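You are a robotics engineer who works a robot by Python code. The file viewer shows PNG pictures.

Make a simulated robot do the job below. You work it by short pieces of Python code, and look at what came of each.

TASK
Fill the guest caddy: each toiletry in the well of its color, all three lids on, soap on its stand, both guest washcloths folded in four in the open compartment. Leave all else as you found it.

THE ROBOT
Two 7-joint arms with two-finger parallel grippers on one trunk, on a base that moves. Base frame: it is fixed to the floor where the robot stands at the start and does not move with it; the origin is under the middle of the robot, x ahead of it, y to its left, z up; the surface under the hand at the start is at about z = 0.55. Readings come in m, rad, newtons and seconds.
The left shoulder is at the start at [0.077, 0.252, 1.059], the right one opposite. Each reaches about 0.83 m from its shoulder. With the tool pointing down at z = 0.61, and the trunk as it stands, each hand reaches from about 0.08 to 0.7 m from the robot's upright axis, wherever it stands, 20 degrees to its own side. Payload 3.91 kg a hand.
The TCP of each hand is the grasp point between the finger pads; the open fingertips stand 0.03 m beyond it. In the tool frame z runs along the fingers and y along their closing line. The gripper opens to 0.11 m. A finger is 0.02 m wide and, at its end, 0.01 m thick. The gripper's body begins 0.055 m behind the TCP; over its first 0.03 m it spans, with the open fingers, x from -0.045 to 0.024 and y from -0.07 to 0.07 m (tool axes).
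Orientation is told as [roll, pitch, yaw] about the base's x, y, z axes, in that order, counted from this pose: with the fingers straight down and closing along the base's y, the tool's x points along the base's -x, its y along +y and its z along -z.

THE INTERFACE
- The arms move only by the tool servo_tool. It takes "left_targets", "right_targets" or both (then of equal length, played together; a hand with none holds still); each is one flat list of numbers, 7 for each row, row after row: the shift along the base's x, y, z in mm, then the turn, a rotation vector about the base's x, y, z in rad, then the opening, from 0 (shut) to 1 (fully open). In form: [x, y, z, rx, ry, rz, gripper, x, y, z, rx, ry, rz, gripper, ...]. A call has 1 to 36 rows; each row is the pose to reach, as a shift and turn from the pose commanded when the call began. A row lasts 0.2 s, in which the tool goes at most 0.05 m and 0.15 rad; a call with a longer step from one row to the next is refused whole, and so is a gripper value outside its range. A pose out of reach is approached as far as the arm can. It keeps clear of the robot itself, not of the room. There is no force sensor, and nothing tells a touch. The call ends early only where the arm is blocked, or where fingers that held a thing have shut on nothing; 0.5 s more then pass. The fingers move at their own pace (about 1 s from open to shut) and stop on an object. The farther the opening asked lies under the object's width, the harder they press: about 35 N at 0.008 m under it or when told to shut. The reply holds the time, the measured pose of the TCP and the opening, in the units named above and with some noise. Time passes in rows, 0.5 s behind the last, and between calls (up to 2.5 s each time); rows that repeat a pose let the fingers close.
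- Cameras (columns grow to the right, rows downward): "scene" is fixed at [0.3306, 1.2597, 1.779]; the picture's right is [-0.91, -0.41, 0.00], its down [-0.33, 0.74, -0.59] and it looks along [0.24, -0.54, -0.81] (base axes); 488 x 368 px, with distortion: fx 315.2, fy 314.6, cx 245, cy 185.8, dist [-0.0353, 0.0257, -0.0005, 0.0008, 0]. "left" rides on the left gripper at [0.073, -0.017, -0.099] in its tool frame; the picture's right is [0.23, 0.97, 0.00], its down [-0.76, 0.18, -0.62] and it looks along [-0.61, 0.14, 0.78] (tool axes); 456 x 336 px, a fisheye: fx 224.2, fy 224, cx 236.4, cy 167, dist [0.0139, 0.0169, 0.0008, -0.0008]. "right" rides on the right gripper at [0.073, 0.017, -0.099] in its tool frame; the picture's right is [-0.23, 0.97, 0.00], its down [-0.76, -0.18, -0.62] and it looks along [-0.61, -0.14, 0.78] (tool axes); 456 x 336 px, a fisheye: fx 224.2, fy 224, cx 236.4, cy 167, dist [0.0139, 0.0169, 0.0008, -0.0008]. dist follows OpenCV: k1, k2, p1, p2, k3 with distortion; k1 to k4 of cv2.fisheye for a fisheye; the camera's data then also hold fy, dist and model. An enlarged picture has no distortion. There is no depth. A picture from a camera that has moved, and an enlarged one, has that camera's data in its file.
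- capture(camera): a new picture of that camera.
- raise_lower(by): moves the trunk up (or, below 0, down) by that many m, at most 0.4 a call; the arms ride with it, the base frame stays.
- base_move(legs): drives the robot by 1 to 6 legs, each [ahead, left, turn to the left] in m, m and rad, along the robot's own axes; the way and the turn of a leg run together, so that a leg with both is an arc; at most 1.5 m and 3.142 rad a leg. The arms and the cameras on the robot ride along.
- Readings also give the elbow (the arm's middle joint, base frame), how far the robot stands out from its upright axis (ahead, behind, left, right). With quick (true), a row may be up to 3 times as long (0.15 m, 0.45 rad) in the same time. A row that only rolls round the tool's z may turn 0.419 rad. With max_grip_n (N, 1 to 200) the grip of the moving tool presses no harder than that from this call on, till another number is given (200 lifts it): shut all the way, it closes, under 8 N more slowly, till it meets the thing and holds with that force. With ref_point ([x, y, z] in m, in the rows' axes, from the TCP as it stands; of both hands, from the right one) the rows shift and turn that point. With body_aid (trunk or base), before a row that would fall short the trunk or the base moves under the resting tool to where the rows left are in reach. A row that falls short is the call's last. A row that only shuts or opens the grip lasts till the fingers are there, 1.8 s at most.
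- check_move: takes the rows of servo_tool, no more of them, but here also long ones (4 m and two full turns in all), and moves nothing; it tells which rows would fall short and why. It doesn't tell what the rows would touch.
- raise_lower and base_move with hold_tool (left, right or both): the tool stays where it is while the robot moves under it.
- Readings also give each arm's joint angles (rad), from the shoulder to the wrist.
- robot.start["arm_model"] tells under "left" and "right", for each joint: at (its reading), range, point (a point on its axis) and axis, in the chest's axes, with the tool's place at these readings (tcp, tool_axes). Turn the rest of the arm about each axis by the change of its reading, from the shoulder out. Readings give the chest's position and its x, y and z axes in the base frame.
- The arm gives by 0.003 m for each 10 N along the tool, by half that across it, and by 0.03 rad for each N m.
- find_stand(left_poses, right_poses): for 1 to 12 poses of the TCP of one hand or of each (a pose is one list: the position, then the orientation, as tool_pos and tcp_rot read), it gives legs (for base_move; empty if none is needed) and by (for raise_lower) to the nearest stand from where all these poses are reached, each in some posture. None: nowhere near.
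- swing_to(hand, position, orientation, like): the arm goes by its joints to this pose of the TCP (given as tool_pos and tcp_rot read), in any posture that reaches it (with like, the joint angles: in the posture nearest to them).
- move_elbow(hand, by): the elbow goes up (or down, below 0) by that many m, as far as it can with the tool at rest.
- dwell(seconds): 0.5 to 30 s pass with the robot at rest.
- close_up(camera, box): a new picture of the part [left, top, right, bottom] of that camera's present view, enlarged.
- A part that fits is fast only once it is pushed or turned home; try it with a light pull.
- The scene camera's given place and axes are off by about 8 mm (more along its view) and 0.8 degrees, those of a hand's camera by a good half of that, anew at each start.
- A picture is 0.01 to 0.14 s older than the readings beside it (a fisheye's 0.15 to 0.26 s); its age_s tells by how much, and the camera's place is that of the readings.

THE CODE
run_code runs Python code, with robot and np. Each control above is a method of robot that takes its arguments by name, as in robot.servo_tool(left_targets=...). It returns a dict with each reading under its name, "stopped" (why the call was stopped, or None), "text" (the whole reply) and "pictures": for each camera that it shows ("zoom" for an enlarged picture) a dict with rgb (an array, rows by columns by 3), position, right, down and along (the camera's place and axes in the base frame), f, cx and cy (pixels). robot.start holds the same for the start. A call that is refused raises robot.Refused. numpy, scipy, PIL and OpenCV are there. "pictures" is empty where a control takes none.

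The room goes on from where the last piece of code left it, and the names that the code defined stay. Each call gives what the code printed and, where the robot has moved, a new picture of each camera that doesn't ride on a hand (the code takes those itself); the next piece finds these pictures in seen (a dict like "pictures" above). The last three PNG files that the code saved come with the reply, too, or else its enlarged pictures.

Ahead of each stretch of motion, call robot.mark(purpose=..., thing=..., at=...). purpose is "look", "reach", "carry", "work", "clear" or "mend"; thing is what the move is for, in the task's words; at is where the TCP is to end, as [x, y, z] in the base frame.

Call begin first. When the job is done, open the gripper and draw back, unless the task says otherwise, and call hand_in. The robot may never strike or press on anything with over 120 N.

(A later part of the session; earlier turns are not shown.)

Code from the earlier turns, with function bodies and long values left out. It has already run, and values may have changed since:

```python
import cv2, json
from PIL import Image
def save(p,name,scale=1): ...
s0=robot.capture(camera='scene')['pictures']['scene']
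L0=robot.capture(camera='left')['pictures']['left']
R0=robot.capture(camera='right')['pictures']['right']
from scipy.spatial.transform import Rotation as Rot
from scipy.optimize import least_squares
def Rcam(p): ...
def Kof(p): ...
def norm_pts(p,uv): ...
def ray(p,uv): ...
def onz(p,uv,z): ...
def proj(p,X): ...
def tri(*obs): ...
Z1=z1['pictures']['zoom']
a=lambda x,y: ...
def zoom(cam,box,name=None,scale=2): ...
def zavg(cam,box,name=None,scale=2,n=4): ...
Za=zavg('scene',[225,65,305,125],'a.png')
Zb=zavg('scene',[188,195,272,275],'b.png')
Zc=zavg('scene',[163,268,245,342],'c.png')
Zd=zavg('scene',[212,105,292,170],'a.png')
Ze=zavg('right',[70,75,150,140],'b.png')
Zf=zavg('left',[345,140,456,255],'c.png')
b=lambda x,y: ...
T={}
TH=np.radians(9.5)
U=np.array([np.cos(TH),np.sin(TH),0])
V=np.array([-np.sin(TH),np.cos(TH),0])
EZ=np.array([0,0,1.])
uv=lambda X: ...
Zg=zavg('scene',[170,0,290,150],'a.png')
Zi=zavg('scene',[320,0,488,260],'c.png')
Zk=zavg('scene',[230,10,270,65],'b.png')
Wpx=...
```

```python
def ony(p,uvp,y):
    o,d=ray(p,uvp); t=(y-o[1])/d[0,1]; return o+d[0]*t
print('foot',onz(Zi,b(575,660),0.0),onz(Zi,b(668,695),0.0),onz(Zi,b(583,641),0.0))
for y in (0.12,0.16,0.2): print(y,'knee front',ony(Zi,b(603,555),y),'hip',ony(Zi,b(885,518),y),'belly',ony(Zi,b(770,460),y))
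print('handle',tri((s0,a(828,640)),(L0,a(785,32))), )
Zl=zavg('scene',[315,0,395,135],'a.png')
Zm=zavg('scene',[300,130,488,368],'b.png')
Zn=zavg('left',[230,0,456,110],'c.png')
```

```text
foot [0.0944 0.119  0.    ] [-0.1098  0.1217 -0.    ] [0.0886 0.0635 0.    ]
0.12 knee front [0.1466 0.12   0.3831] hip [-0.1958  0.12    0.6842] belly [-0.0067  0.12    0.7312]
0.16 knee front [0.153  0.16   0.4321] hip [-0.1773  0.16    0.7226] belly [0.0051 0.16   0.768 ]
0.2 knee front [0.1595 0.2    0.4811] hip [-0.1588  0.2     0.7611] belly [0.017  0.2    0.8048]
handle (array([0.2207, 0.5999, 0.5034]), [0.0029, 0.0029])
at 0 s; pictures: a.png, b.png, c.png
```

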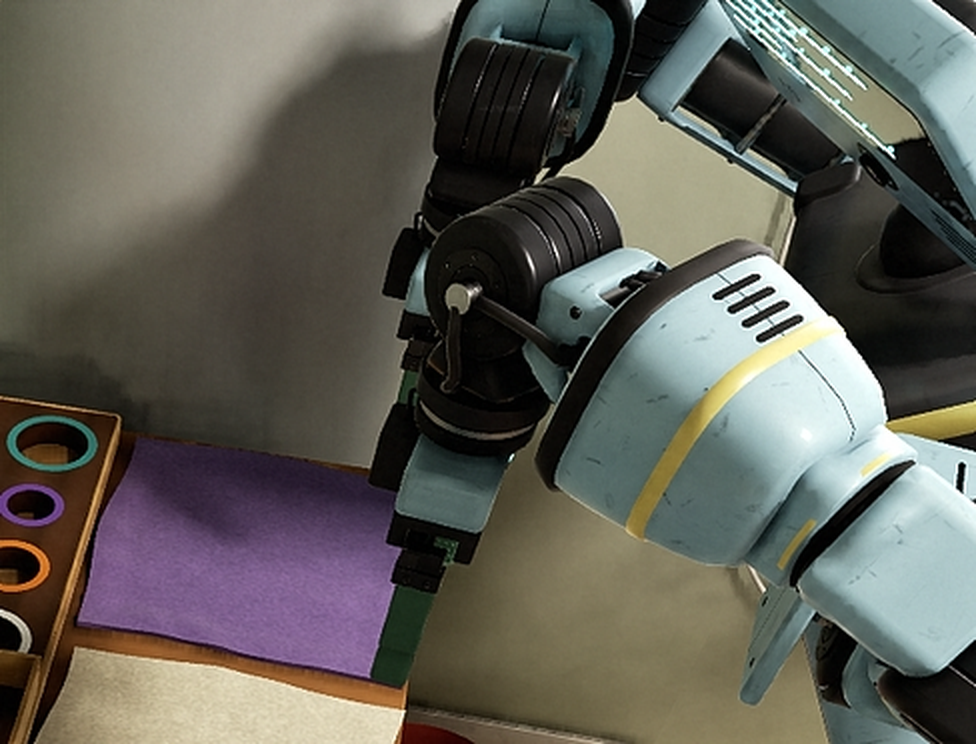

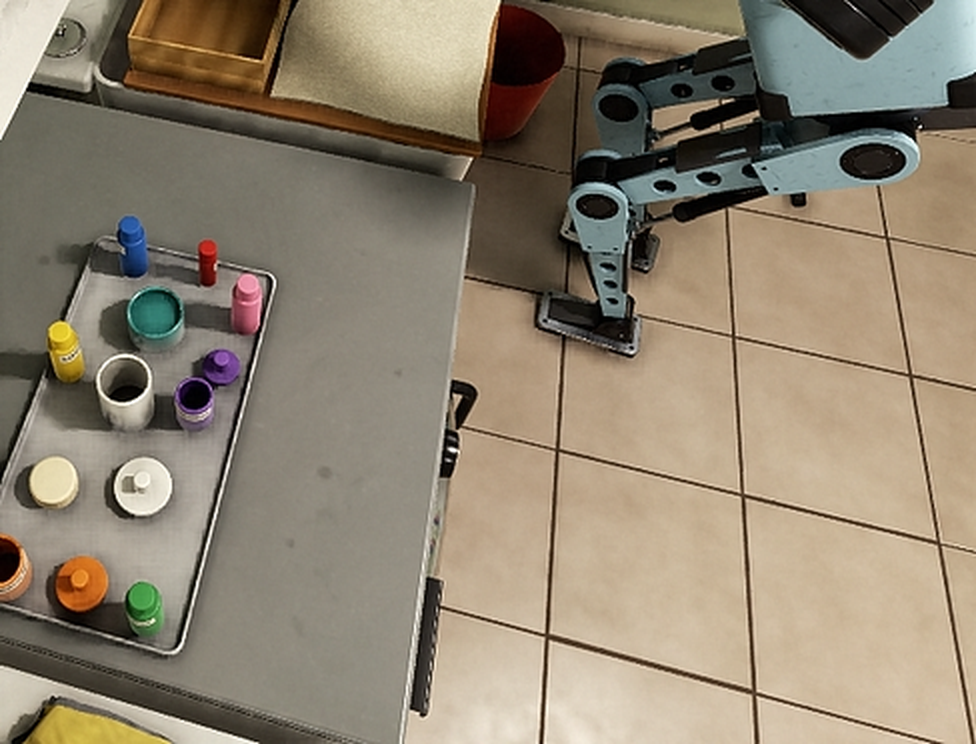

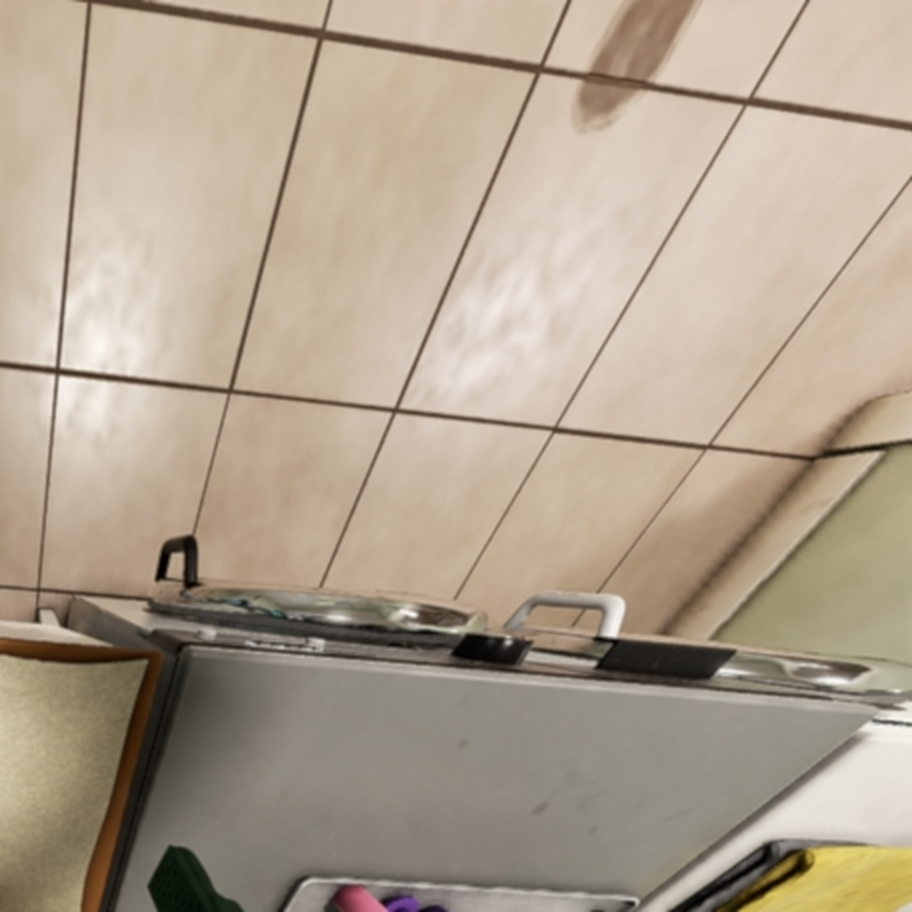

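```python
R0m=np.diag([-1.,1,-1])
def Rof(rpy): return Rot.from_euler('xyz',rpy).as_matrix()@R0m
def rpyof(R): return Rot.from_matrix(R@R0m).as_euler('xyz')
st=robot.start
def toolpose(r,h): return np.array(r[h+'_tool_pos'],float),Rof(r[h+'_tcp_rot'])
rr=robot.capture(camera='left'); print(rr.keys()); print(rr['text'])
pl,Rl=toolpose(st,'left'); pr,Rr=toolpose(st,'right')
print((L0['position']-pl)@Rl, Rl.T@Rcam(L0))
print((R0['position']-pr)@Rr, Rr.T@Rcam(R0))
def draw(p,curves,name,scale=2,col=(0,255,255)):
    im=cv2.resize(p['rgb'],None,fx=scale,fy=scale,interpolation=cv2.INTER_CUBIC)
    for c in curves:
        q=(proj(p,np.array(c).reshape(-1,3))+0.5)*scale-0.5
        if len(q)==1: cv2.drawMarker(im,tuple(int(round(x)) for x in q[0]),col,cv2.MARKER_CROSS,10,1)
        else: cv2.polylines(im,[np.round(np.clip(q,-1e4,1e4)*16).astype(np.int32)],False,col,1,cv2.LINE_AA,4)
    Image.fromarray(im).save(name)
def fingers(p,R,w):
    cs=[]
    for s in (-1,1):
        y=s*w/2
        cs.append([p+R@np.array(q) for q in [(0.01,y,-0.03),(0.01,y,0.03),(-0.01,y,0.03),(-0.01,y,-0.03)]])
        cs.append([p+R@np.array(q) for q in [(0.01,y,0.03),(0.01,y+s*0.01,0.03),(0.01,y+s*0.01,0.0)]])
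    return cs
F1=zavg('left',[70,90,180,200]);F2=zavg('left',[285,125,395,235])
draw(F1,fingers(pl,Rl,0.11),'a.png');draw(F2,fingers(pl,Rl,0.11),'b.png')
```

```text
dict_keys(['stopped', 'text', 'taken', 'pictures'])
taken
[ 0.0725 -0.0173 -0.099 ] [[ 0.2264 -0.762  -0.6067]
 [ 0.974   0.1769  0.1413]
 [-0.0004 -0.623   0.7822]]
[ 0.074   0.0166 -0.0985] [[-0.2274 -0.7616 -0.6069]
 [ 0.9738 -0.1786 -0.1407]
 [-0.0012 -0.623   0.7822]]
at 0 s; pictures: a.png, b.png
```

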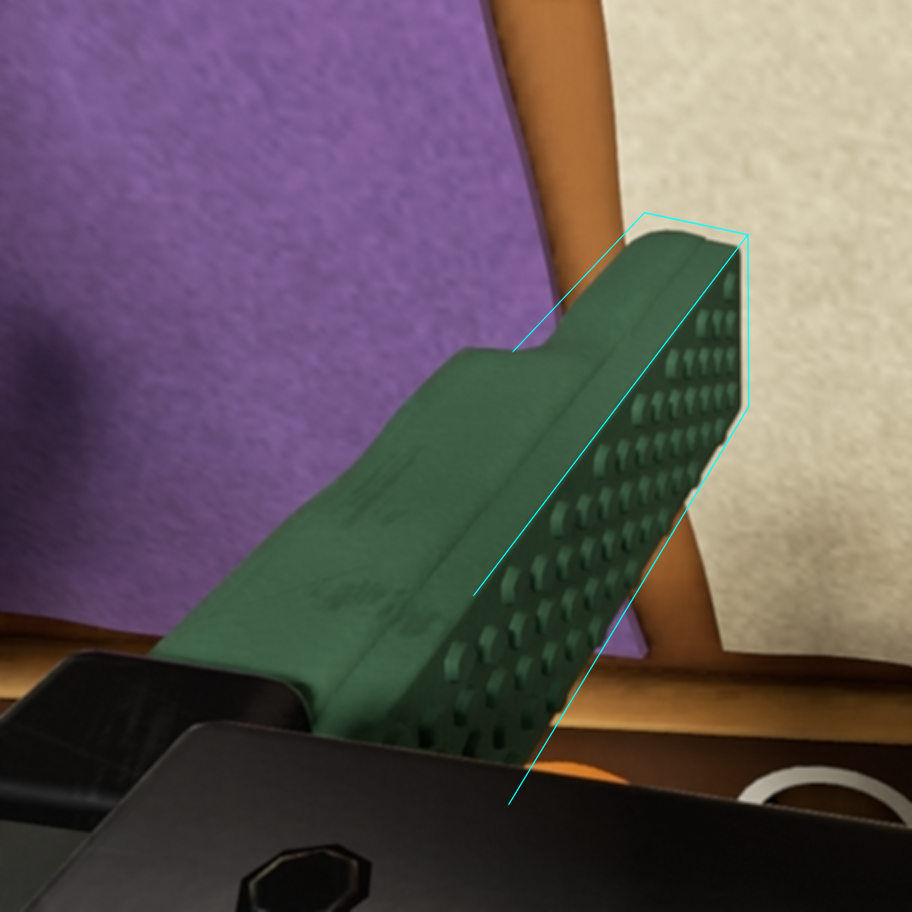

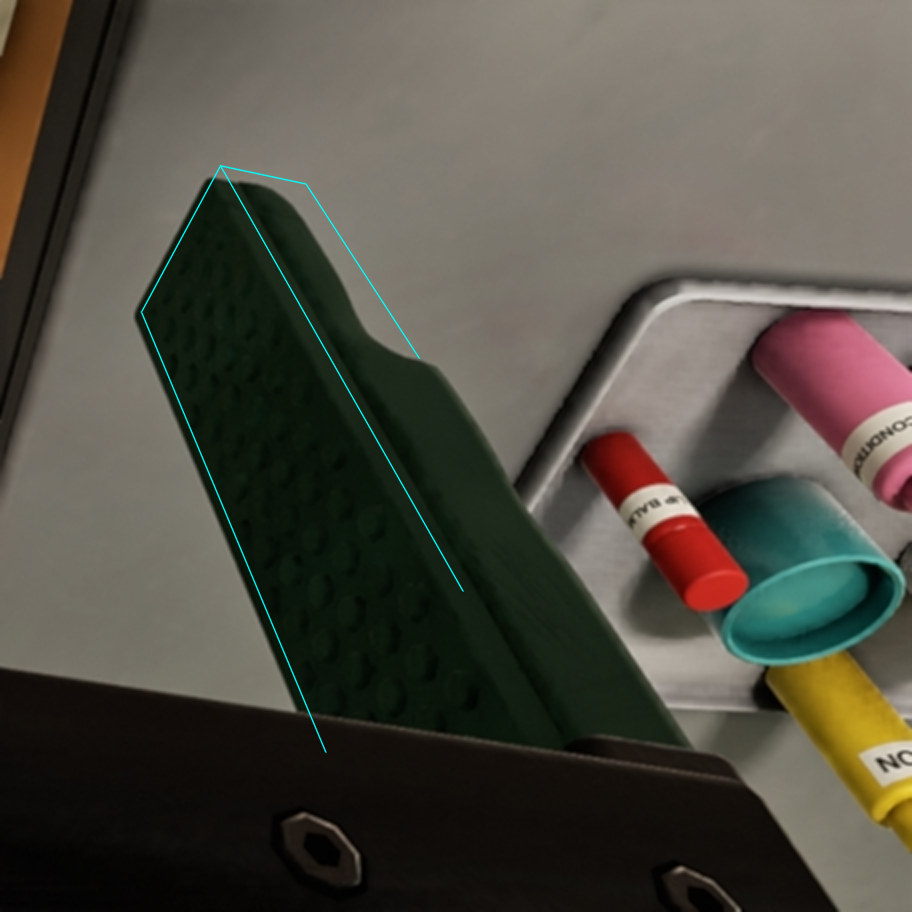

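```python
AM=st['arm_model']
def fk(h,q):
    m=AM[h]; R=np.eye(3); t=np.zeros(3); pts=[]
    for i in range(7):
        p=np.array(m['point'][i]); ax=np.array(m['axis'][i]); ax=ax/np.linalg.norm(ax)
        pts.append(R@p+t)
        Ri=Rot.from_rotvec(ax*(q[i]-m['at'][i])).as_matrix()
        t=t+R@(p-Ri@p); R=R@Ri
    return R@np.array(m['tcp'])+t, R@np.array(m['tool_axes']).T, np.array(pts)
Rz=lambda t:Rot.from_euler('z',t).as_matrix()
Ry=lambda t:Rot.from_euler('y',t).as_matrix()
def xyz(u,v,z): return U*u+V*v+EZ*z
def Rtool(yaw,tilt):  # degrees, yaw in the room's axes
    return Rz(np.radians(yaw)+TH)@Ry(-np.radians(tilt))@R0m
Cp0=np.array([0.0615,0.0,1.0699]); CR0=np.array(st['chest axes']).T
def chest(su,sv,hd):
    Rb=Rz(np.radians(hd)+TH); return xyz(su,sv,0)+Rb@Cp0, Rb@CR0
def ik(h,p,R,ch,q0=None):
    cp,cR=ch; pc=cR.T@(p-cp); Rc=cR.T@R; m=AM[h]; rg=np.array(m['range'])
    q0=np.array(m['at'] if q0 is None else q0)
    def f(q):
        a_,b_,_=fk(h,q); return np.r_[(a_-pc)*100,Rot.from_matrix(b_@Rc.T).as_rotvec()*30,(q-q0)*0.03]
    s=least_squares(f,np.clip(q0,rg[:,0]+0.06,rg[:,1]-0.06),bounds=(rg[:,0]+0.05,rg[:,1]-0.05))
    a_,b_,pts=fk(h,s.x)
    return s.x,np.linalg.norm(a_-pc),(cR@pts.T).T+cp
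a_,b_,pts=fk('left',st['left_joint angles']); print(CR0@a_+Cp0, np.linalg.norm(pts[5]-pts[1]))
P=dict(red=(0.6687,0.668,0.91),yellow=(0.78,0.805,0.91),blue=(0.745,0.665,0.91),pink=(0.617,0.71,0.91),green=(0.635,1.0,0.91),ojar=(0.77,1.011,0.9),soap=(0.745,0.905,0.88),
 wred=(0.79,-0.059,0.93),wredup=(0.79,-0.059,0.99),wyel=(0.79,0.008,0.94),wgreen=(0.79,0.21,0.94),wteal=(0.71,-0.051,0.92),wwhite=(0.712,0.2,0.94))
ch=chest(0.12,0.27,-25); sh=uv(ch[0]+ch[1]@np.array([0.02,0.252,0])); print('shoulder',sh)
for n,p in P.items():
    yaw=np.degrees(np.arctan2(p[1]-sh[1],p[0]-sh[0]))
    for tl in (30,40):
        q,e,pts=ik('left',xyz(*p),Rtool(yaw,tl),ch)
        print(n,tl,round(yaw),'err',round(e,4),'q',q.round(2),'wrist dist',round(np.linalg.norm(pts[5]-pts[1]),3),'elbow',uv(pts[3]).round(2))
print('right wall',uv(onz(s0,a(990,368),0)),'bucket',uv(onz(s0,a(900,372),0.25)))
```

```text
[0.3684 0.3941 1.1203] 0.4085925202458321
shoulder [0.2975 0.4653 1.0592]
red 30 29 err 0.0 q [ 1.08  2.22 -0.9   2.26  1.25 -0.87  1.47] wrist dist 0.328 elbow [0.35 0.75 1.23]
red 40 29 err 0.0 q [ 1.18  2.19 -1.01  2.36  0.91 -0.94  1.69] wrist dist 0.301 elbow [0.34 0.76 1.21]
yellow 30 35 err 0.0 q [ 0.72  2.08 -0.75  1.57  1.67 -0.71  0.97] wrist dist 0.495 elbow [0.42 0.74 1.21]
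yellow 40 35 err 0.0 q [ 0.07  1.14  0.92  1.7   0.72 -1.46  0.74] wrist dist 0.468 elbow [0.39 0.77 0.95]
blue 30 24 err 0.0 q [ 0.86  2.08 -0.67  2.01  1.35 -0.86  1.29] wrist dist 0.395 elbow [0.41 0.75 1.21]
blue 40 24 err 0.0 q [ 0.98  2.05 -0.78  2.11  1.01 -0.88  1.53] wrist dist 0.368 elbow [0.4  0.76 1.19]
pink 30 37 err 0.0 q [ 1.23  2.34 -1.11  2.33  1.22 -0.86  1.53] wrist dist 0.308 elbow [0.3  0.75 1.24]
pink 40 37 err 0.0 q [ 1.35  2.31 -1.21  2.43  0.89 -0.97  1.74] wrist dist 0.28 elbow [0.29 0.76 1.21]
green 30 58 err 0.0 q [-0.2   1.04  1.45  1.35  0.74 -1.58  0.52] wrist dist 0.538 elbow [0.34 0.78 0.95]
green 40 58 err 0.0 q [-0.19  0.94  1.42  1.5   0.63 -1.46  0.57] wrist dist 0.51 elbow [0.32 0.77 0.93]
ojar 30 49 err 0.0 q [ 0.27  1.51  0.52  0.63  1.18 -1.16  0.35] wrist dist 0.627 elbow [0.46 0.76 1.05]
ojar 40 49 err 0.0 q [ 0.05  1.32  0.95  0.92  0.84 -1.13  0.47] wrist dist 0.6 elbow [0.42 0.77 1.  ]
soap 30 45 err 0.0 q [-0.02  1.16  1.05  1.38  0.83 -1.46  0.61] wrist dist 0.533 elbow [0.39 0.77 0.96]
soap 40 45 err 0.0 q [-0.05  1.07  1.06  1.52  0.69 -1.35  0.67] wrist dist 0.506 elbow [0.37 0.77 0.94]
wred 30 -47 err 0.1495 q [-0.98  2.52  1.57  1.65  1.22 -0.93  0.73] wrist dist 0.478 elbow [0.63 0.5  1.06]
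wred 40 -47 err 0.1359 q [-1.01  2.52  1.57  1.68  1.05 -0.84  0.82] wrist dist 0.473 elbow [0.63 0.5  1.06]
wredup 30 -47 err 0.1504 q [-0.88  2.52  1.57  1.65  1.32 -0.96  0.7 ] wrist dist 0.48 elbow [0.63 0.5  1.09]
wredup 40 -47 err 0.136 q [-0.91  2.52  1.57  1.67  1.16 -0.87  0.79] wrist dist 0.474 elbow [0.63 0.5  1.09]
wyel 30 -43 err 0.0983 q [-0.95  2.52  1.57  1.64  1.25 -1.03  0.77] wrist dist 0.482 elbow [0.63 0.5  1.08]
wyel 40 -43 err 0.0835 q [-0.98  2.52  1.57  1.67  1.07 -0.95  0.87] wrist dist 0.474 elbow [0.63 0.5  1.07]
wgreen 30 -27 err 0.0 q [-0.39  2.52  0.84  1.73  1.55 -0.87  1.04] wrist dist 0.462 elbow [0.59 0.52 1.2 ]
wgreen 40 -27 err 0.0 q [-0.34  2.51  0.75  1.85  1.24 -0.75  1.33] wrist dist 0.433 elbow [0.59 0.53 1.21]
wteal 30 -51 err 0.1309 q [-0.99  2.52  1.57  1.8   1.19 -0.97  0.8 ] wrist dist 0.445 elbow [0.63 0.5  1.06]
wteal 40 -51 err 0.1174 q [-1.03  2.52  1.57  1.83  1.01 -0.89  0.89] wrist dist 0.439 elbow [0.63 0.5  1.05]
wwhite 30 -33 err 0.0 q [-0.3   2.52  0.82  1.99  1.46 -0.86  1.22] wrist dist 0.4 elbow [0.58 0.53 1.23]
wwhite 40 -33 err 0.0 q [-0.33  2.46  0.83  2.1   1.12 -0.86  1.47] wrist dist 0.371 elbow [0.58 0.55 1.21]
right wall [-0.1756 -0.7242  0.    ] bucket [ 0.1568 -0.3798  0.25  ]
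at 0 s; pictures: none, as the robot has not moved
```

```python
rng=np.random.default_rng(0)
def sols(h,p,R,ch,n=25):
    rg=np.array(AM[h]['range']); out=[]
    for i in range(n):
        q0=rng.uniform(rg[:,0],rg[:,1]); q0[1]=rng.uniform(-0.3,1.2)
        q,e,pts=ik(h,p,R,ch,q0)
        if e<0.002 and np.linalg.norm(Rot.from_matrix(fk(h,q)[1]@(ch[1].T@R).T).as_rotvec())<0.02: out.append((q,uv(pts[3])))
    return out
ch=chest(0.13,0.24,-20); sh=uv(ch[0]+ch[1]@np.array([0.02,0.252,0])); print('shoulder',sh)
for n in ('red','ojar','wred','wgreen'):
    p=P[n]; yaw=np.degrees(np.arctan2(p[1]-sh[1],p[0]-sh[0]))
    S=sols('left',xyz(*p),Rtool(yaw,38),ch,14)
    print(n,round(yaw))
    for q,e in sorted(S,key=lambda s:s[1][2]): print('   ',q.round(2),e.round(2))
```

```text
shoulder [0.2898 0.45   1.0592]
red 30
    [1.36 0.03 1.03 2.29 2.6  1.96 2.48] [0.53 0.4  0.84]
    [ 0.43  0.79  0.76  2.29  0.54 -1.96  0.66] [0.37 0.69 0.84]
    [-0.22  1.11  1.03  2.29  0.83 -1.63  1.07] [0.32 0.77 0.96]
    [-0.78  1.19  1.41  2.29  0.92 -1.43  1.23] [0.31 0.78 1.03]
    [-0.98  1.2   1.56  2.29  0.94 -1.36  1.28] [0.31 0.78 1.06]
    [ 2.2  -0.2   1.61  2.29  2.19  1.3   1.82] [0.59 0.3  1.08]
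    [ 1.55  1.99 -1.15  2.29  0.98 -1.16  1.43] [0.32 0.78 1.13]
    [ 1.29  2.05 -0.99  2.29  1.   -1.04  1.52] [0.32 0.76 1.17]
    [ 1.22  2.08 -0.95  2.29 -2.14  1.   -1.59] [0.33 0.76 1.18]
    [ 2.59 -0.12  1.9   2.29  2.14  0.95  1.55] [0.57 0.33 1.2 ]
    [2.92 0.03 2.11 2.29 2.22 0.64 1.25] [0.53 0.4  1.28]
    [ 0.51  2.52 -0.75  2.29 -2.38  0.46 -0.96] [0.4  0.64 1.32]
ojar 49
    [ 1.36  1.05  0.79  0.7  -0.06 -1.26 -0.03] [0.5  0.69 0.97]
    [1.58 0.96 1.02 0.7  2.72 1.22 2.95] [0.53 0.67 0.98]
    [ 1.65  0.94  1.1   0.7  -0.54 -1.2  -0.24] [0.54 0.66 0.99]
    [ 1.52  1.54 -0.96  0.7  -1.85  0.95 -2.68] [0.44 0.75 1.05]
    [ 1.56  1.54 -1.    0.7  -1.85  0.94 -2.68] [0.44 0.75 1.05]
    [2.16 0.88 1.64 0.7  1.77 0.91 2.67] [0.56 0.64 1.06]
    [-0.27  1.6   0.73  0.7   1.38 -0.91  0.47] [0.44 0.75 1.06]
    [-0.21  1.6   0.66  0.7   1.39 -0.9   0.47] [0.44 0.75 1.06]
    [ 0.18  1.67  0.07  0.7   1.59 -0.83  0.48] [0.44 0.75 1.08]
    [2.65 0.98 2.17 0.7  0.75 0.59 2.82] [0.53 0.67 1.13]
    [2.76 1.03 2.29 0.7  0.42 0.55 2.95] [0.52 0.68 1.13]
wred -46
    [ 1.69 -0.35 -0.3   0.95  0.1  -1.43  0.06] [0.52 0.23 0.95]
    [ 1.69 -0.35 -0.3   0.95  0.1  -1.43  0.06] [0.52 0.23 0.95]
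    [ 1.7  -0.34 -0.32  0.95  0.13 -1.43  0.07] [0.52 0.24 0.95]
    [ 1.71 -0.31 -0.38  0.95  0.18 -1.43  0.11] [0.53 0.24 0.95]
    [ 1.86 -0.11 -0.87  0.95  0.64 -1.32  0.36] [0.57 0.29 0.99]
    [ 1.88 -0.09 -0.93  0.95  0.7  -1.3   0.38] [0.58 0.29 0.99]
    [ 1.93 -0.06 -1.05  0.95  0.8  -1.25  0.43] [0.58 0.3  1.01]
    [ 2.23  0.01 -1.68  0.95 -1.8   0.97 -2.53] [0.59 0.31 1.09]
wgreen -26
    [ 1.34 -0.05 -0.09  1.83  0.02 -1.94  0.02] [0.52 0.35 0.84]
    [ 1.35 -0.35  0.17  1.83 -0.32 -1.89 -0.32] [0.48 0.26 0.86]
    [ 1.35 -0.35  0.17  1.83 -0.32 -1.89 -0.32] [0.48 0.26 0.86]
    [ 1.35 -0.35  0.17  1.83  2.81  1.89  2.82] [0.48 0.26 0.86]
    [ 1.35 -0.35  0.17  1.83  2.81  1.89  2.82] [0.48 0.26 0.86]
    [ 1.45  0.35 -0.46  1.83  0.48 -1.82  0.47] [0.57 0.46 0.88]
    [-0.43  2.52  0.88  1.83  1.28 -0.83  1.25] [0.58 0.53 1.2 ]
    [ 2.88  0.48 -2.52  1.83  1.38 -0.62  1.32] [0.56 0.5  1.25]
at 0 s; pictures: none, as the robot has not moved
```

```python
robot.mark(purpose='reach',thing='red lip balm',at=[0.549,0.77,0.91])
r=robot.raise_lower(by=0.17,hold_tool='both')
print(r['text'])
```

```text
clock: 3.2
left_tool_pos: [0.3673, 0.3941, 1.1198]
left_tcp_rot: [0.0, -0.002, -0.007]
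left_gripper_width: 0.1099
left_joint angles: [-0.089, 2.112, 0.246, 2.07, 1.984, -1.239, 0.576]
left_elbow: [0.1058, 0.534, 1.3979]
right_tool_pos: [0.4279, 0.0797, 1.0438]
right_tcp_rot: [-0.004, 0.0, 0.0]
right_gripper_width: 0.1099
right_joint angles: [1.948, -0.023, -1.768, 1.428, -1.391, 1.4, -1.724]
right_elbow: [0.3519, -0.215, 1.282]
trunk travel left (down, up): [-0.492, 0.023]
robot x, y, heading: [-0.0008, -0.0003, -0.0]
stands out: [0.47, 0.28, 0.61, 0.31]
chest position: [0.0037, 0.0, 1.2423]
chest axes: [[0.9747, 0.0, -0.2236], [0.0, 1.0, 0.0], [0.2236, 0.0, 0.9747]]
at 3 s; pictures: scene
```

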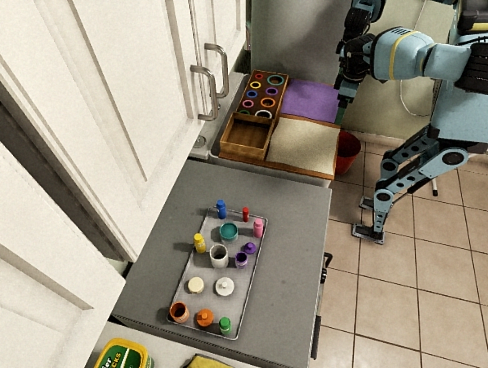

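```python
Cp0=np.array([0.0045,0.0,1.2423]); CR0=np.array(r['chest axes']).T
def hline(p,px):
    o,d=ray(p,px); o=uv(o)[:2]; d=uv(d[0])[:2]; return o,d/np.linalg.norm(d)
lines=[hline(Zk,b(503,400)),hline(Ze,b(300,600)),hline(Ze,b(700,300)),hline(R0,a(538,535)),hline(s0,a(857,300))]
for o,d in lines: print(o,d)
def res(x): return [abs(d[0]*(x[1]-o[1])-d[1]*(x[0]-o[0]))-x[2] for o,d in lines[:4]]
s=least_squares(res,[0.68,-0.39,0.25]); print(s.x,s.fun)
Zo=zavg('scene',[290,0,488,200],'a.png')
ch=chest(0.19,0.135,-15); sh=uv(ch[0]+ch[1]@np.array([0.02,0.252,0])); print('shoulder',sh)
for n in ('red','yellow','wred','wyel'):
    p=P[n]; yaw=np.degrees(np.arctan2(p[1]-sh[1],p[0]-sh[0]))
    for q0 in ([0.8,0.6,-0.3,1.6,0.5,-1.2,0.3],[1.3,0.7,-1.0,1.6,1.0,-1.0,0.5]):
        q,e,pts=ik('left',xyz(*p),Rtool(yaw,38),ch,q0)
        print(n,round(yaw),'err',round(e,4),'q',q.round(2),'wd',round(np.linalg.norm(pts[5]-pts[1]),3),'elbow',uv(pts[3]).round(2))
```

```text
[0.534  1.1879] [ 0.231  -0.9729]
[0.3653 0.0367] [ 0.1085 -0.9941]
[0.3653 0.0367] [ 0.0969 -0.9953]
[0.3653 0.0367] [ 0.8679 -0.4967]
[0.534  1.1879] [-0.1341 -0.991 ]
[ 0.6609 -0.4174  0.2474] [ 0.     -0.0028  0.0028 -0.    ]
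shoulder [0.2784 0.3722 1.2378]
red 37 err 0.0 q [ 0.03  0.48  0.66  1.93  0.24 -1.42  0.47] wd 0.413 elbow [0.29 0.54 0.95]
red 37 err 0.0 q [ 1.08  1.71 -1.52  1.93  0.54 -0.85  1.76] wd 0.413 elbow [0.35 0.7  1.25]
yellow 41 err 0.0 q [ 0.37  0.92  0.33  1.12  0.49 -1.07  0.48] wd 0.574 elbow [0.4  0.62 1.05]
yellow 41 err 0.0 q [ 0.93  1.43 -1.16  1.12  1.05 -0.65  1.03] wd 0.574 elbow [0.42 0.67 1.19]
wred -40 err 0.0 q [ 1.05 -0.09 -0.7   1.12  0.29 -1.18  0.27] wd 0.574 elbow [0.51 0.26 1.03]
wred -40 err 0.0 q [ 1.31  0.09 -1.25  1.12  0.66 -1.02  0.61] wd 0.574 elbow [0.57 0.3  1.09]
wyel -35 err 0.0 q [ 0.97  0.06 -0.68  1.38  0.29 -1.3   0.33] wd 0.532 elbow [0.51 0.31 1.01]
wyel -35 err 0.0 q [ 1.27  0.28 -1.22  1.38  0.62 -1.12  0.72] wd 0.532 elbow [0.57 0.36 1.08]
at 3 s; pictures: a.png
```

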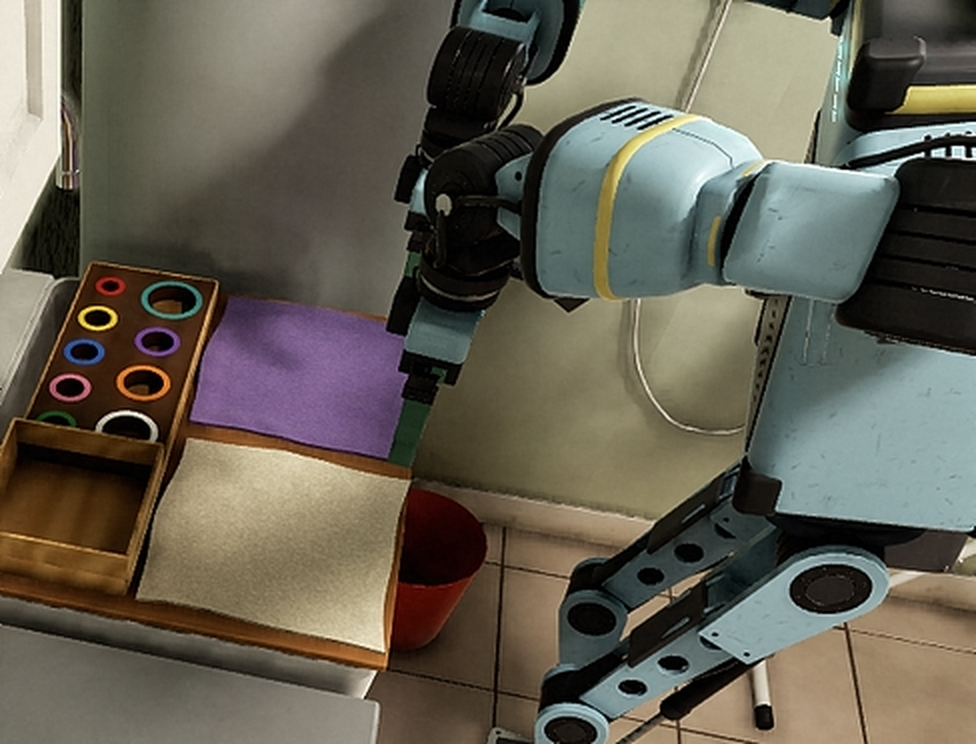

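```python
def onv(p,px,v):
    o,d=ray(p,px); o=uv(o); d=uv(d[0]); return o+d*(v-o[1])/d[1]
print('rack',[onv(Zo,b(*q),v).round(2) for q in [(720,10),(640,300),(740,430)] for v in (-0.6,-0.7)],uv(onz(Zo,b(762,720),0)))
def chest_of(r): return np.array(r['chest position']),np.array(r['chest axes']).T
ch0=chest_of(r)
def fkw(h,q,ch):
    p,R,pts=fk(h,q); return ch[0]+ch[1]@p, ch[1]@R, (ch[1]@pts.T).T+ch[0]
def showpath(h,q0,q1,ch,n=8):
    for t in np.linspace(0,1,n+1):
        p,R,pts=fkw(h,np.array(q0)*(1-t)+np.array(q1)*t,ch)
        print('  tcp',uv(p).round(3),'z',uv(R[:,2]).round(2),'wrist',uv(pts[5]).round(2),'elbow',uv(pts[3]).round(2))
qR=np.array([-0.35,0.22,-0.1,1.25,-1.39,0.2,-1.72])
showpath('right',r['right_joint angles'],qR,ch0)
SA=(0.21,0.125,-9.5); chA=chest(*SA); print('shoulder',uv(chA[0]+chA[1]@np.array([0.02,0.252,0])), xyz(SA[0],SA[1],0))
q,e,pts=ik('left',xyz(0.60,0.62,1.0),Rtool(33,38),chA,[0.3,0.8,0.0,1.9,0.6,-1.3,0.5]); print(q,e,uv(pts[3]))
showpath('left',r['left_joint angles'],q,ch0)
```

```text
rack [array([ 0.1 , -0.6 ,  1.08]), array([ 0.08, -0.7 ,  1.04]), array([ 0.03, -0.6 ,  0.65]), array([ 0.01, -0.7 ,  0.58]), array([-0.22, -0.6 ,  0.43]), array([-0.26, -0.7 ,  0.36])] [-0.4271 -0.3362  0.    ]
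  tcp [0.435 0.008 1.044] z [ 0. -0. -1.] wrist [0.43 0.01 1.23] elbow [ 0.31 -0.27  1.28]
  tcp [0.408 0.073 1.013] z [-0.18  0.38 -0.91] wrist [0.44 0.   1.19] elbow [ 0.31 -0.28  1.19]
  tcp [0.402 0.11  0.999] z [-0.24  0.71 -0.67] wrist [ 0.45 -0.02  1.13] elbow [ 0.29 -0.29  1.11]
  tcp [0.419 0.112 0.976] z [-0.13  0.91 -0.39] wrist [ 0.44 -0.06  1.05] elbow [ 0.24 -0.29  1.03]
  tcp [0.441 0.078 0.923] z [ 0.11  0.98 -0.19] wrist [ 0.42 -0.11  0.96] elbow [ 0.17 -0.29  0.97]
  tcp [0.44  0.011 0.832] z [ 0.41  0.9  -0.15] wrist [ 0.36 -0.16  0.86] elbow [ 0.09 -0.29  0.93]
  tcp [ 0.39  -0.081  0.718] z [ 0.65  0.71 -0.29] wrist [ 0.27 -0.21  0.77] elbow [ 0.   -0.29  0.91]
  tcp [ 0.275 -0.187  0.609] z [ 0.73  0.43 -0.53] wrist [ 0.14 -0.27  0.71] elbow [-0.09 -0.29  0.91]
  tcp [ 0.1  -0.3   0.54] z [ 0.62  0.12 -0.78] wrist [-0.02 -0.32  0.69] elbow [-0.18 -0.3   0.95]
shoulder [0.2753 0.3696 1.2378] [0.1865 0.1579 0.    ]
[-0.1264  0.6163  0.6816  2.3373  0.4559 -1.6763  0.6109] 4.197875097005925e-07 [0.2424 0.5857 0.9851]
  tcp [0.428 0.328 1.12 ] z [ 0. -0. -1.] wrist [0.43 0.33 1.31] elbow [0.19 0.51 1.4 ]
  tcp [0.433 0.343 1.104] z [ 0.09 -0.02 -1.  ] wrist [0.42 0.35 1.29] elbow [0.18 0.54 1.35]
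  tcp [0.44  0.357 1.09 ] z [ 0.19 -0.03 -0.98] wrist [0.4  0.36 1.28] elbow [0.17 0.56 1.29]
  tcp [0.447 0.374 1.078] z [ 0.3  -0.03 -0.95] wrist [0.39 0.38 1.26] elbow [0.15 0.57 1.23]
  tcp [0.451 0.393 1.066] z [ 0.41 -0.01 -0.91] wrist [0.37 0.39 1.24] elbow [0.13 0.57 1.18]
  tcp [0.45  0.416 1.054] z [ 0.49  0.04 -0.87] wrist [0.36 0.41 1.22] elbow [0.1  0.56 1.12]
  tcp [0.44  0.442 1.04 ] z [ 0.55  0.12 -0.83] wrist [0.34 0.42 1.2 ] elbow [0.08 0.53 1.07]
  tcp [0.421 0.47  1.022] z [ 0.56  0.23 -0.8 ] wrist [0.31 0.43 1.17] elbow [0.06 0.5  1.02]
  tcp [0.389 0.495 1.   ] z [ 0.52  0.34 -0.79] wrist [0.29 0.43 1.15] elbow [0.03 0.46 0.99]
at 3 s; pictures: none, as the robot has not moved
```

```python
for qR in ([-0.5,0.25,-0.1,1.9,0,-1.5,0],[-0.5,0.3,0.1,2.0,-2.6,1.6,-2.6],[-0.4,0.35,0.4,2.1,-2.2,1.7,-2.2]):
    print(qR); showpath('right',r['right_joint angles'],qR,ch0)
```

```text
[-0.5, 0.25, -0.1, 1.9, 0, -1.5, 0]
  tcp [0.435 0.008 1.044] z [ 0. -0. -1.] wrist [0.43 0.01 1.23] elbow [ 0.31 -0.27  1.28]
  tcp [0.366 0.122 1.038] z [-0.27  0.6  -0.75] wrist [0.42 0.01 1.18] elbow [ 0.31 -0.28  1.19]
  tcp [0.361 0.173 1.094] z [-0.23  0.95 -0.21] wrist [ 0.4  -0.01  1.13] elbow [ 0.28 -0.29  1.1 ]
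  tcp [0.423 0.143 1.123] z [0.17 0.96 0.24] wrist [ 0.39 -0.04  1.08] elbow [ 0.23 -0.29  1.02]
  tcp [0.495 0.049 1.066] z [0.68 0.68 0.27] wrist [ 0.37 -0.08  1.02] elbow [ 0.15 -0.29  0.95]
  tcp [ 0.501 -0.075  0.927] z [ 0.95  0.3  -0.11] wrist [ 0.32 -0.13  0.95] elbow [ 0.06 -0.3   0.92]
  tcp [ 0.4   -0.189  0.767] z [ 0.79 -0.02 -0.61] wrist [ 0.25 -0.19  0.88] elbow [-0.04 -0.3   0.91]
  tcp [ 0.209 -0.273  0.659] z [ 0.28 -0.16 -0.95] wrist [ 0.16 -0.24  0.84] elbow [-0.13 -0.3   0.93]
  tcp [-0.017 -0.323  0.647] z [-0.34 -0.14 -0.93] wrist [ 0.05 -0.3   0.82] elbow [-0.22 -0.3   0.98]
[-0.5, 0.3, 0.1, 2.0, -2.6, 1.6, -2.6]
  tcp [0.435 0.008 1.044] z [ 0. -0. -1.] wrist [0.43 0.01 1.23] elbow [ 0.31 -0.27  1.28]
  tcp [0.392 0.046 1.006] z [-0.13  0.21 -0.97] wrist [0.42 0.01 1.19] elbow [ 0.31 -0.28  1.19]
  tcp [0.367 0.062 0.981] z [-0.21  0.41 -0.89] wrist [ 0.41 -0.02  1.15] elbow [ 0.28 -0.29  1.1 ]
  tcp [0.355 0.053 0.951] z [-0.22  0.58 -0.78] wrist [ 0.4  -0.06  1.1 ] elbow [ 0.23 -0.3   1.02]
  tcp [0.345 0.018 0.904] z [-0.17  0.68 -0.71] wrist [ 0.38 -0.11  1.04] elbow [ 0.15 -0.31  0.96]
  tcp [ 0.316 -0.042  0.837] z [-0.1   0.7  -0.71] wrist [ 0.33 -0.18  0.97] elbow [ 0.06 -0.31  0.92]
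  tcp [ 0.251 -0.121  0.764] z [-0.06  0.63 -0.77] wrist [ 0.26 -0.24  0.91] elbow [-0.04 -0.31  0.91]
  tcp [ 0.146 -0.214  0.707] z [-0.11  0.49 -0.87] wrist [ 0.17 -0.31  0.87] elbow [-0.14 -0.32  0.93]
  tcp [ 0.011 -0.315  0.691] z [-0.27  0.27 -0.92] wrist [ 0.06 -0.37  0.87] elbow [-0.22 -0.32  0.98]
[-0.4, 0.35, 0.4, 2.1, -2.2, 1.7, -2.2]
  tcp [0.435 0.008 1.044] z [ 0. -0. -1.] wrist [0.43 0.01 1.23] elbow [ 0.31 -0.27  1.28]
  tcp [0.387 0.05  1.026] z [-0.16  0.24 -0.96] wrist [0.42 0.   1.21] elbow [ 0.31 -0.29  1.19]
  tcp [0.364 0.062 1.023] z [-0.26  0.47 -0.84] wrist [ 0.41 -0.03  1.18] elbow [ 0.28 -0.3   1.11]
  tcp [0.363 0.041 1.012] z [-0.26  0.67 -0.7 ] wrist [ 0.41 -0.09  1.14] elbow [ 0.24 -0.31  1.03]
  tcp [ 0.366 -0.009  0.978] z [-0.18  0.79 -0.59] wrist [ 0.4  -0.16  1.09] elbow [ 0.17 -0.32  0.97]
  tcp [ 0.351 -0.084  0.92 ] z [-0.04  0.83 -0.56] wrist [ 0.36 -0.24  1.03] elbow [ 0.08 -0.33  0.93]
  tcp [ 0.302 -0.175  0.851] z [ 0.07  0.78 -0.62] wrist [ 0.29 -0.32  0.97] elbow [-0.01 -0.33  0.91]
  tcp [ 0.213 -0.275  0.796] z [ 0.1   0.64 -0.76] wrist [ 0.19 -0.4   0.94] elbow [-0.11 -0.34  0.93]
  tcp [ 0.096 -0.374  0.778] z [ 0.02  0.43 -0.9 ] wrist [ 0.09 -0.46  0.95] elbow [-0.2  -0.35  0.97]
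at 3 s; pictures: none, as the robot has not moved
```

```python
Zp=zavg('scene',[390,90,488,230],'a.png')
Zq=zavg('scene',[390,0,488,120],'b.png')
Zr=zavg('right',[0,0,150,230],'c.png')
```

```text
at 3 s; pictures: a.png, b.png, c.png
```

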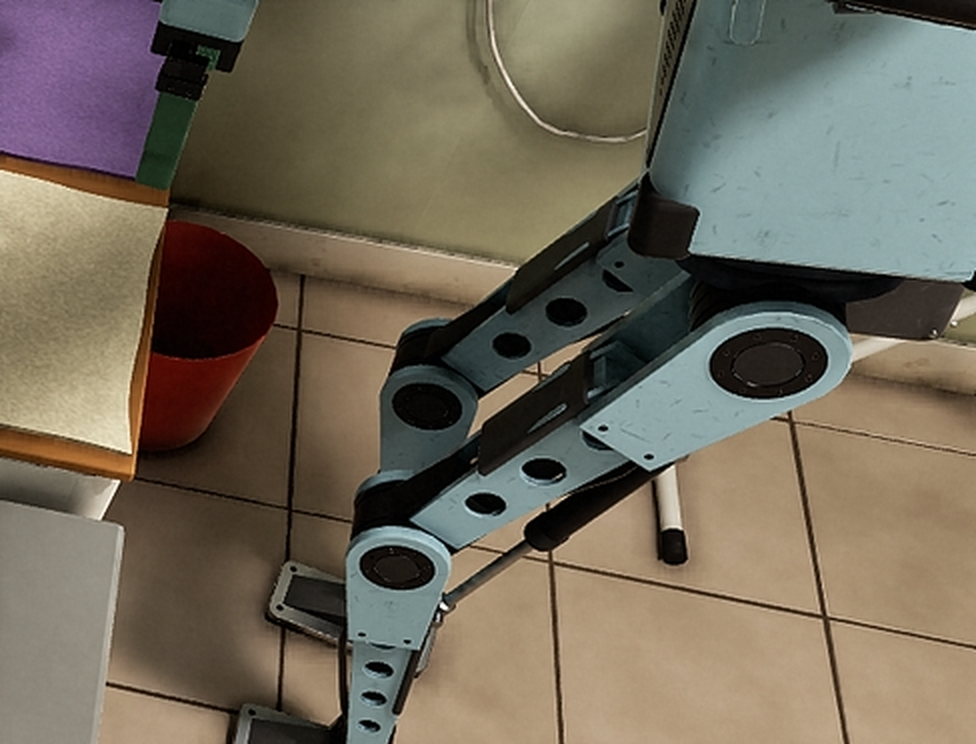

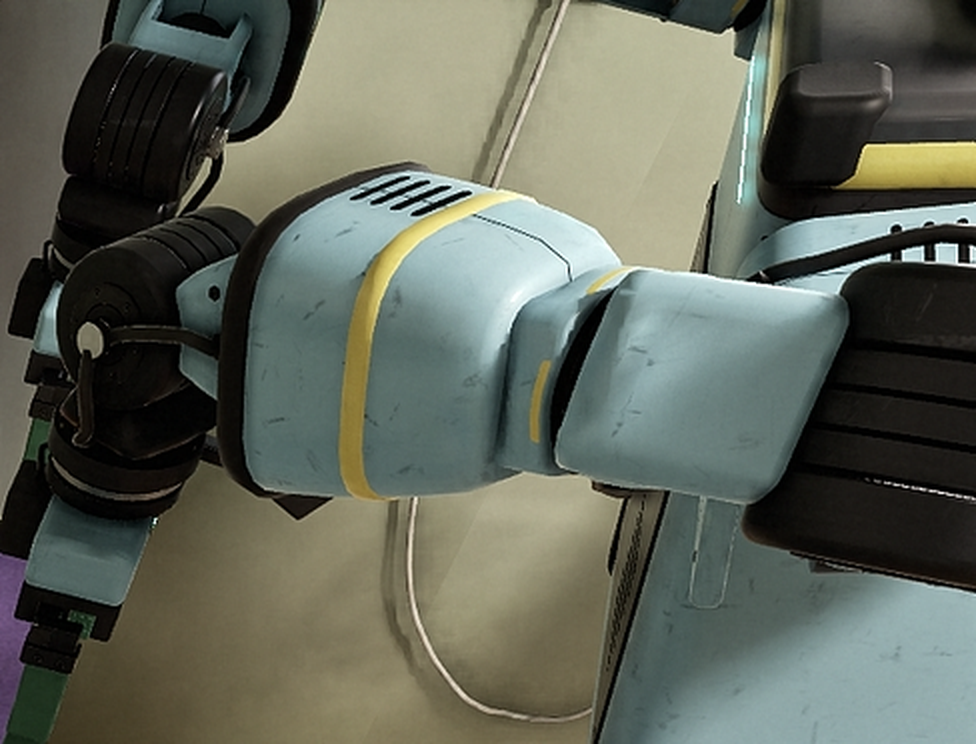

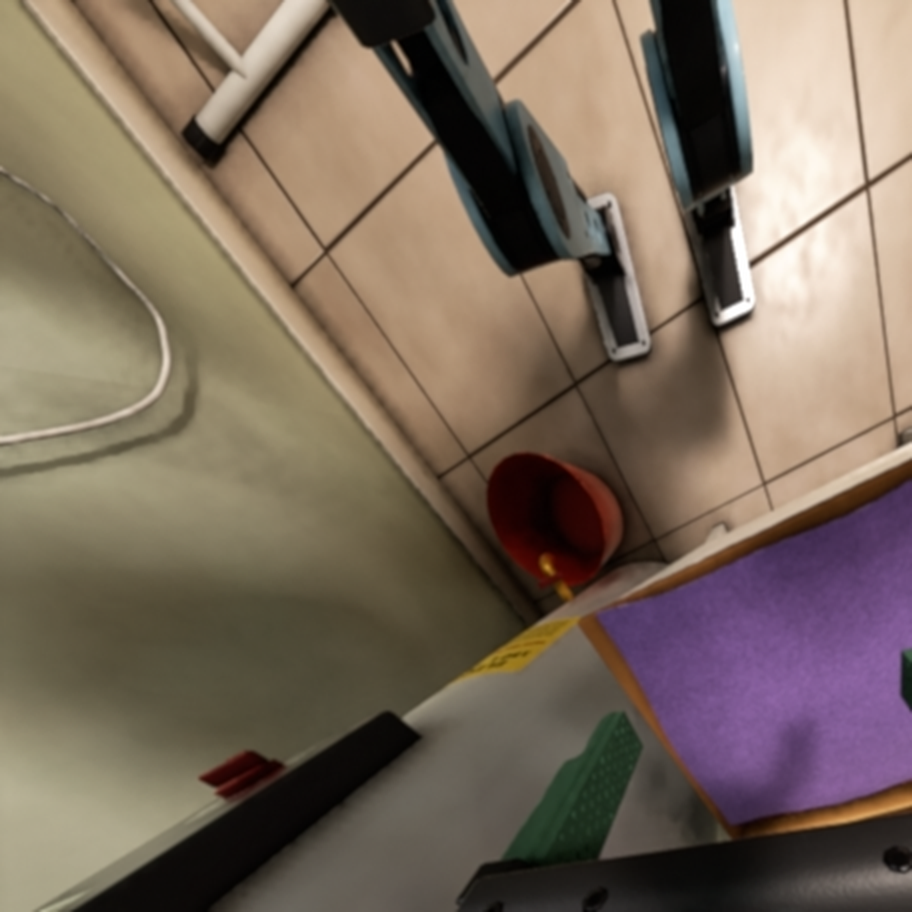

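```python
RM=np.stack([U,V,EZ],1)   # room axes in base frame
def hand_pts(w,h='left'):
    S=[]
    for s in (-1,1):
        for z in np.arange(0.029,-0.046,-0.0074):
            th=0.01 if z>0.005 else 0.017
            for x in (-0.009,0,0.009):
                for y in (w/2+0.001,w/2+th-0.001): S.append((x,s*y,z,0.001))
    for z in (-0.056,-0.07,-0.084):
        for x in (-0.044,-0.027,-0.01,0.006,0.023):
            for y in np.linspace(-0.069,0.069,13): S.append((x,y,z,0.001))
    for z in (-0.11,-0.15,-0.19): S.append((0,0,z,0.055))
    S.append((0.073,-0.017 if h=='left' else 0.017,-0.099,0.02))
    return np.array(S)
def hand_world(p,R,w,h='left'):
    S=hand_pts(w,h); return (S[:,:3]@R.T+p)@RM,S[:,3]
def arm_world(h,q,ch,w=0.11):
    p,R,pts=fkw(h,q,ch); X,rad=hand_world(p,R,w,h)
    E=[pts[1]*(1-t)+pts[3]*t for t in (0.5,0.75,1)]+[pts[3]*(1-t)+pts[5]*t for t in (0.25,0.5,0.7)]
    return np.r_[X,np.array(E)@RM],np.r_[rad,[0.06,0.06,0.065,0.06,0.08,0.085]]
def dbox(X,lo,hi):
    d=np.maximum(np.array(lo)-X,X-np.array(hi)); return np.linalg.norm(np.maximum(d,0),axis=1)+np.minimum(d.max(1),0)
def dcyl(X,c,rad,z1,z0=0):
    d=np.c_[np.hypot(X[:,0]-c[0],X[:,1]-c[1])-rad,np.maximum(X[:,2]-z1,z0-X[:,2])]
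    return np.linalg.norm(np.maximum(d,0),axis=1)+np.minimum(d.max(1),0)
ROOM={'tub':lambda X:dbox(X,(0.38,-0.135,0),(1,0.45,0.877)),'washer':lambda X:dbox(X,(0.39,0.46,0),(1,1.7,0.852)),
 'heater':lambda X:dcyl(X,(0.66,-0.417),0.25,1.8),'ctrl':lambda X:dbox(X,(0.34,-0.5,1.0),(0.45,-0.33,1.5)),
 'iron':lambda X:dbox(X,(-1.5,-0.75,0),(-0.2,-0.33,1.1)),'wall':lambda X:X[:,1]+0.71,
 'cab':lambda X:np.minimum(dbox(X,(0.74,0.37,1.3),(1,1.7,2)),dbox(X,(0.68,0.45,1.35),(1,1.7,2))),
 'spout':lambda X:np.minimum(dcyl(X,(0.79,0.165),0.015,1.3,1.16),dbox(X,(0.79,0.15,1.24),(0.95,0.18,1.35))),
 'deck':lambda X:dbox(X,(0.66,-0.104,0),(0.832,0.243,0.903)),
 'comp':lambda X:np.min([dbox(X,(0.662,0.241,0),(0.832,0.246,0.933)),dbox(X,(0.662,0.408,0),(0.832,0.413,0.933)),dbox(X,(0.662,0.241,0),(0.667,0.413,0.933)),dbox(X,(0.827,0.241,0),(0.832,0.413,0.933))],0)}
def clear(X,rad,obs=None):
    return {k:float((f(X)-rad).min()) for k,f in (obs or ROOM).items()}
def worst(ds,n=3):
    m={k:min(d[k] for d in ds) for k in ds[0]}; return [(k,round(v,3)) for k,v in sorted(m.items(),key=lambda kv:kv[1])[:n]]
q0=np.array(r['right_joint angles']); best=[]
for i in range(500):
    q=rng.uniform([-0.5,0.1,-0.4,1.5,-2.7,1.0,-2.7],[0.1,0.45,0.5,2.3,-1.5,1.8,-1.5])
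    ds=[clear(*arm_world('right',q0*(1-t)+q*t,ch0)) for t in np.linspace(0.2,1,9)]
    X,rad=arm_world('right',q,chA); ds.append(clear(X,rad))
    Xb=(arm_world('right',q,ch0)[0])@RM.T
    body=(dbox(Xb,(-0.28,-0.19,0),(0.09,0.19,1.3))-rad).min()
    w_=worst(ds); best.append((min(w_[0][1],body+0.03),q,w_,body))
best.sort(key=lambda t:-t[0])
for t in best[:5]: print(round(t[0],3),t[1].round(2),t[2],round(t[3],3))
```

```text
-0.002 [-0.24  0.12  0.47  1.62 -1.65  1.42 -2.32] [('ctrl', -0.002), ('iron', 0.002), ('heater', 0.007)] 0.029
-0.005 [ 0.05  0.15 -0.31  2.28 -1.9   1.58 -2.02] [('ctrl', -0.005), ('tub', 0.012), ('heater', 0.064)] -0.017
-0.006 [-0.25  0.16  0.42  1.61 -1.97  1.41 -2.22] [('iron', -0.006), ('ctrl', -0.003), ('tub', 0.001)] 0.034
-0.006 [-0.11  0.17 -0.37  2.29 -1.72  1.1  -1.68] [('ctrl', -0.004), ('tub', 0.034), ('iron', 0.038)] -0.036
-0.007 [-0.24  0.15  0.49  1.94 -2.58  1.68 -2.18] [('ctrl', -0.007), ('iron', -0.004), ('tub', 0.004)] 0.033
at 3 s; pictures: none, as the robot has not moved
```

```python
for px in [(390,712),(420,738),(200,777),(260,752),(45,908),(200,908),(450,690)]:
    o,d=ray(Zr,b(*px)); o=uv(o); d=uv(d[0]); print(px,[(o+d*(v-o[1])/d[1]).round(3) for v in (-0.35,-0.42)])
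ROOM['ctrl']=lambda X:np.minimum(dbox(X,(0.385,-0.5,1.0),(0.45,-0.33,1.5)),dbox(X,(0.355,-0.45,1.0),(0.45,-0.38,1.3)))
best=[]
for i in range(700):
    q=rng.uniform([-0.5,0.05,-0.4,1.5,-2.7,1.0,-2.7],[0.1,0.45,0.5,2.3,-1.2,2.0,-1.2])
    ds=[clear(*arm_world('right',q0*(1-t)+q*t,ch0)) for t in np.linspace(0.3,1,9)]
    X,rad=arm_world('right',q,chA); ds.append(clear(X,rad))
    Xb=(arm_world('right',q,ch0)[0])@RM.T
    body=(dbox(Xb,(-0.28,-0.19,0),(0.07,0.19,1.3))-rad).min()
    w_=worst(ds,4); best.append((min(w_[0][1],body+0.02),q,w_,body))
best.sort(key=lambda t:-t[0])
for t in best[:5]: print(round(t[0],3),t[1].round(2),t[2],round(t[3],3))
```

```text
(390, 712) [array([ 0.396, -0.35 ,  0.858]), array([ 0.401, -0.42 ,  0.806])]
(420, 738) [array([ 0.427, -0.35 ,  0.859]), array([ 0.439, -0.42 ,  0.808])]
(200, 777) [array([ 0.369, -0.35 ,  0.976]), array([ 0.37 , -0.42 ,  0.946])]
(260, 752) [array([ 0.373, -0.35 ,  0.945]), array([ 0.374, -0.42 ,  0.91 ])]
(45, 908) [array([ 0.385, -0.35 ,  1.055]), array([ 0.389, -0.42 ,  1.039])]
(200, 908) [array([ 0.426, -0.35 ,  1.035]), array([ 0.437, -0.42 ,  1.016])]
(450, 690) [array([ 0.409, -0.35 ,  0.791]), array([ 0.417, -0.42 ,  0.728])]
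0.025 [-0.06  0.06  0.1   2.27 -1.73  1.28 -1.2 ] [('heater', 0.025), ('tub', 0.041), ('ctrl', 0.048), ('iron', 0.066)] 0.013
0.021 [-0.2   0.1   0.29  2.23 -1.21  1.65 -2.49] [('iron', 0.021), ('ctrl', 0.025), ('heater', 0.032), ('tub', 0.034)] 0.023
0.021 [-0.1   0.06  0.05  2.19 -1.58  1.09 -1.53] [('tub', 0.021), ('heater', 0.034), ('ctrl', 0.05), ('iron', 0.057)] 0.009
0.019 [ 0.06  0.15 -0.33  2.23 -1.75  1.29 -2.14] [('tub', 0.022), ('ctrl', 0.042), ('heater', 0.078), ('iron', 0.089)] -0.001
0.016 [-0.    0.17 -0.17  2.2  -1.69  1.05 -2.63] [('tub', 0.016), ('ctrl', 0.043), ('heater', 0.045), ('iron', 0.066)] 0.015
at 3 s; pictures: none, as the robot has not moved
```

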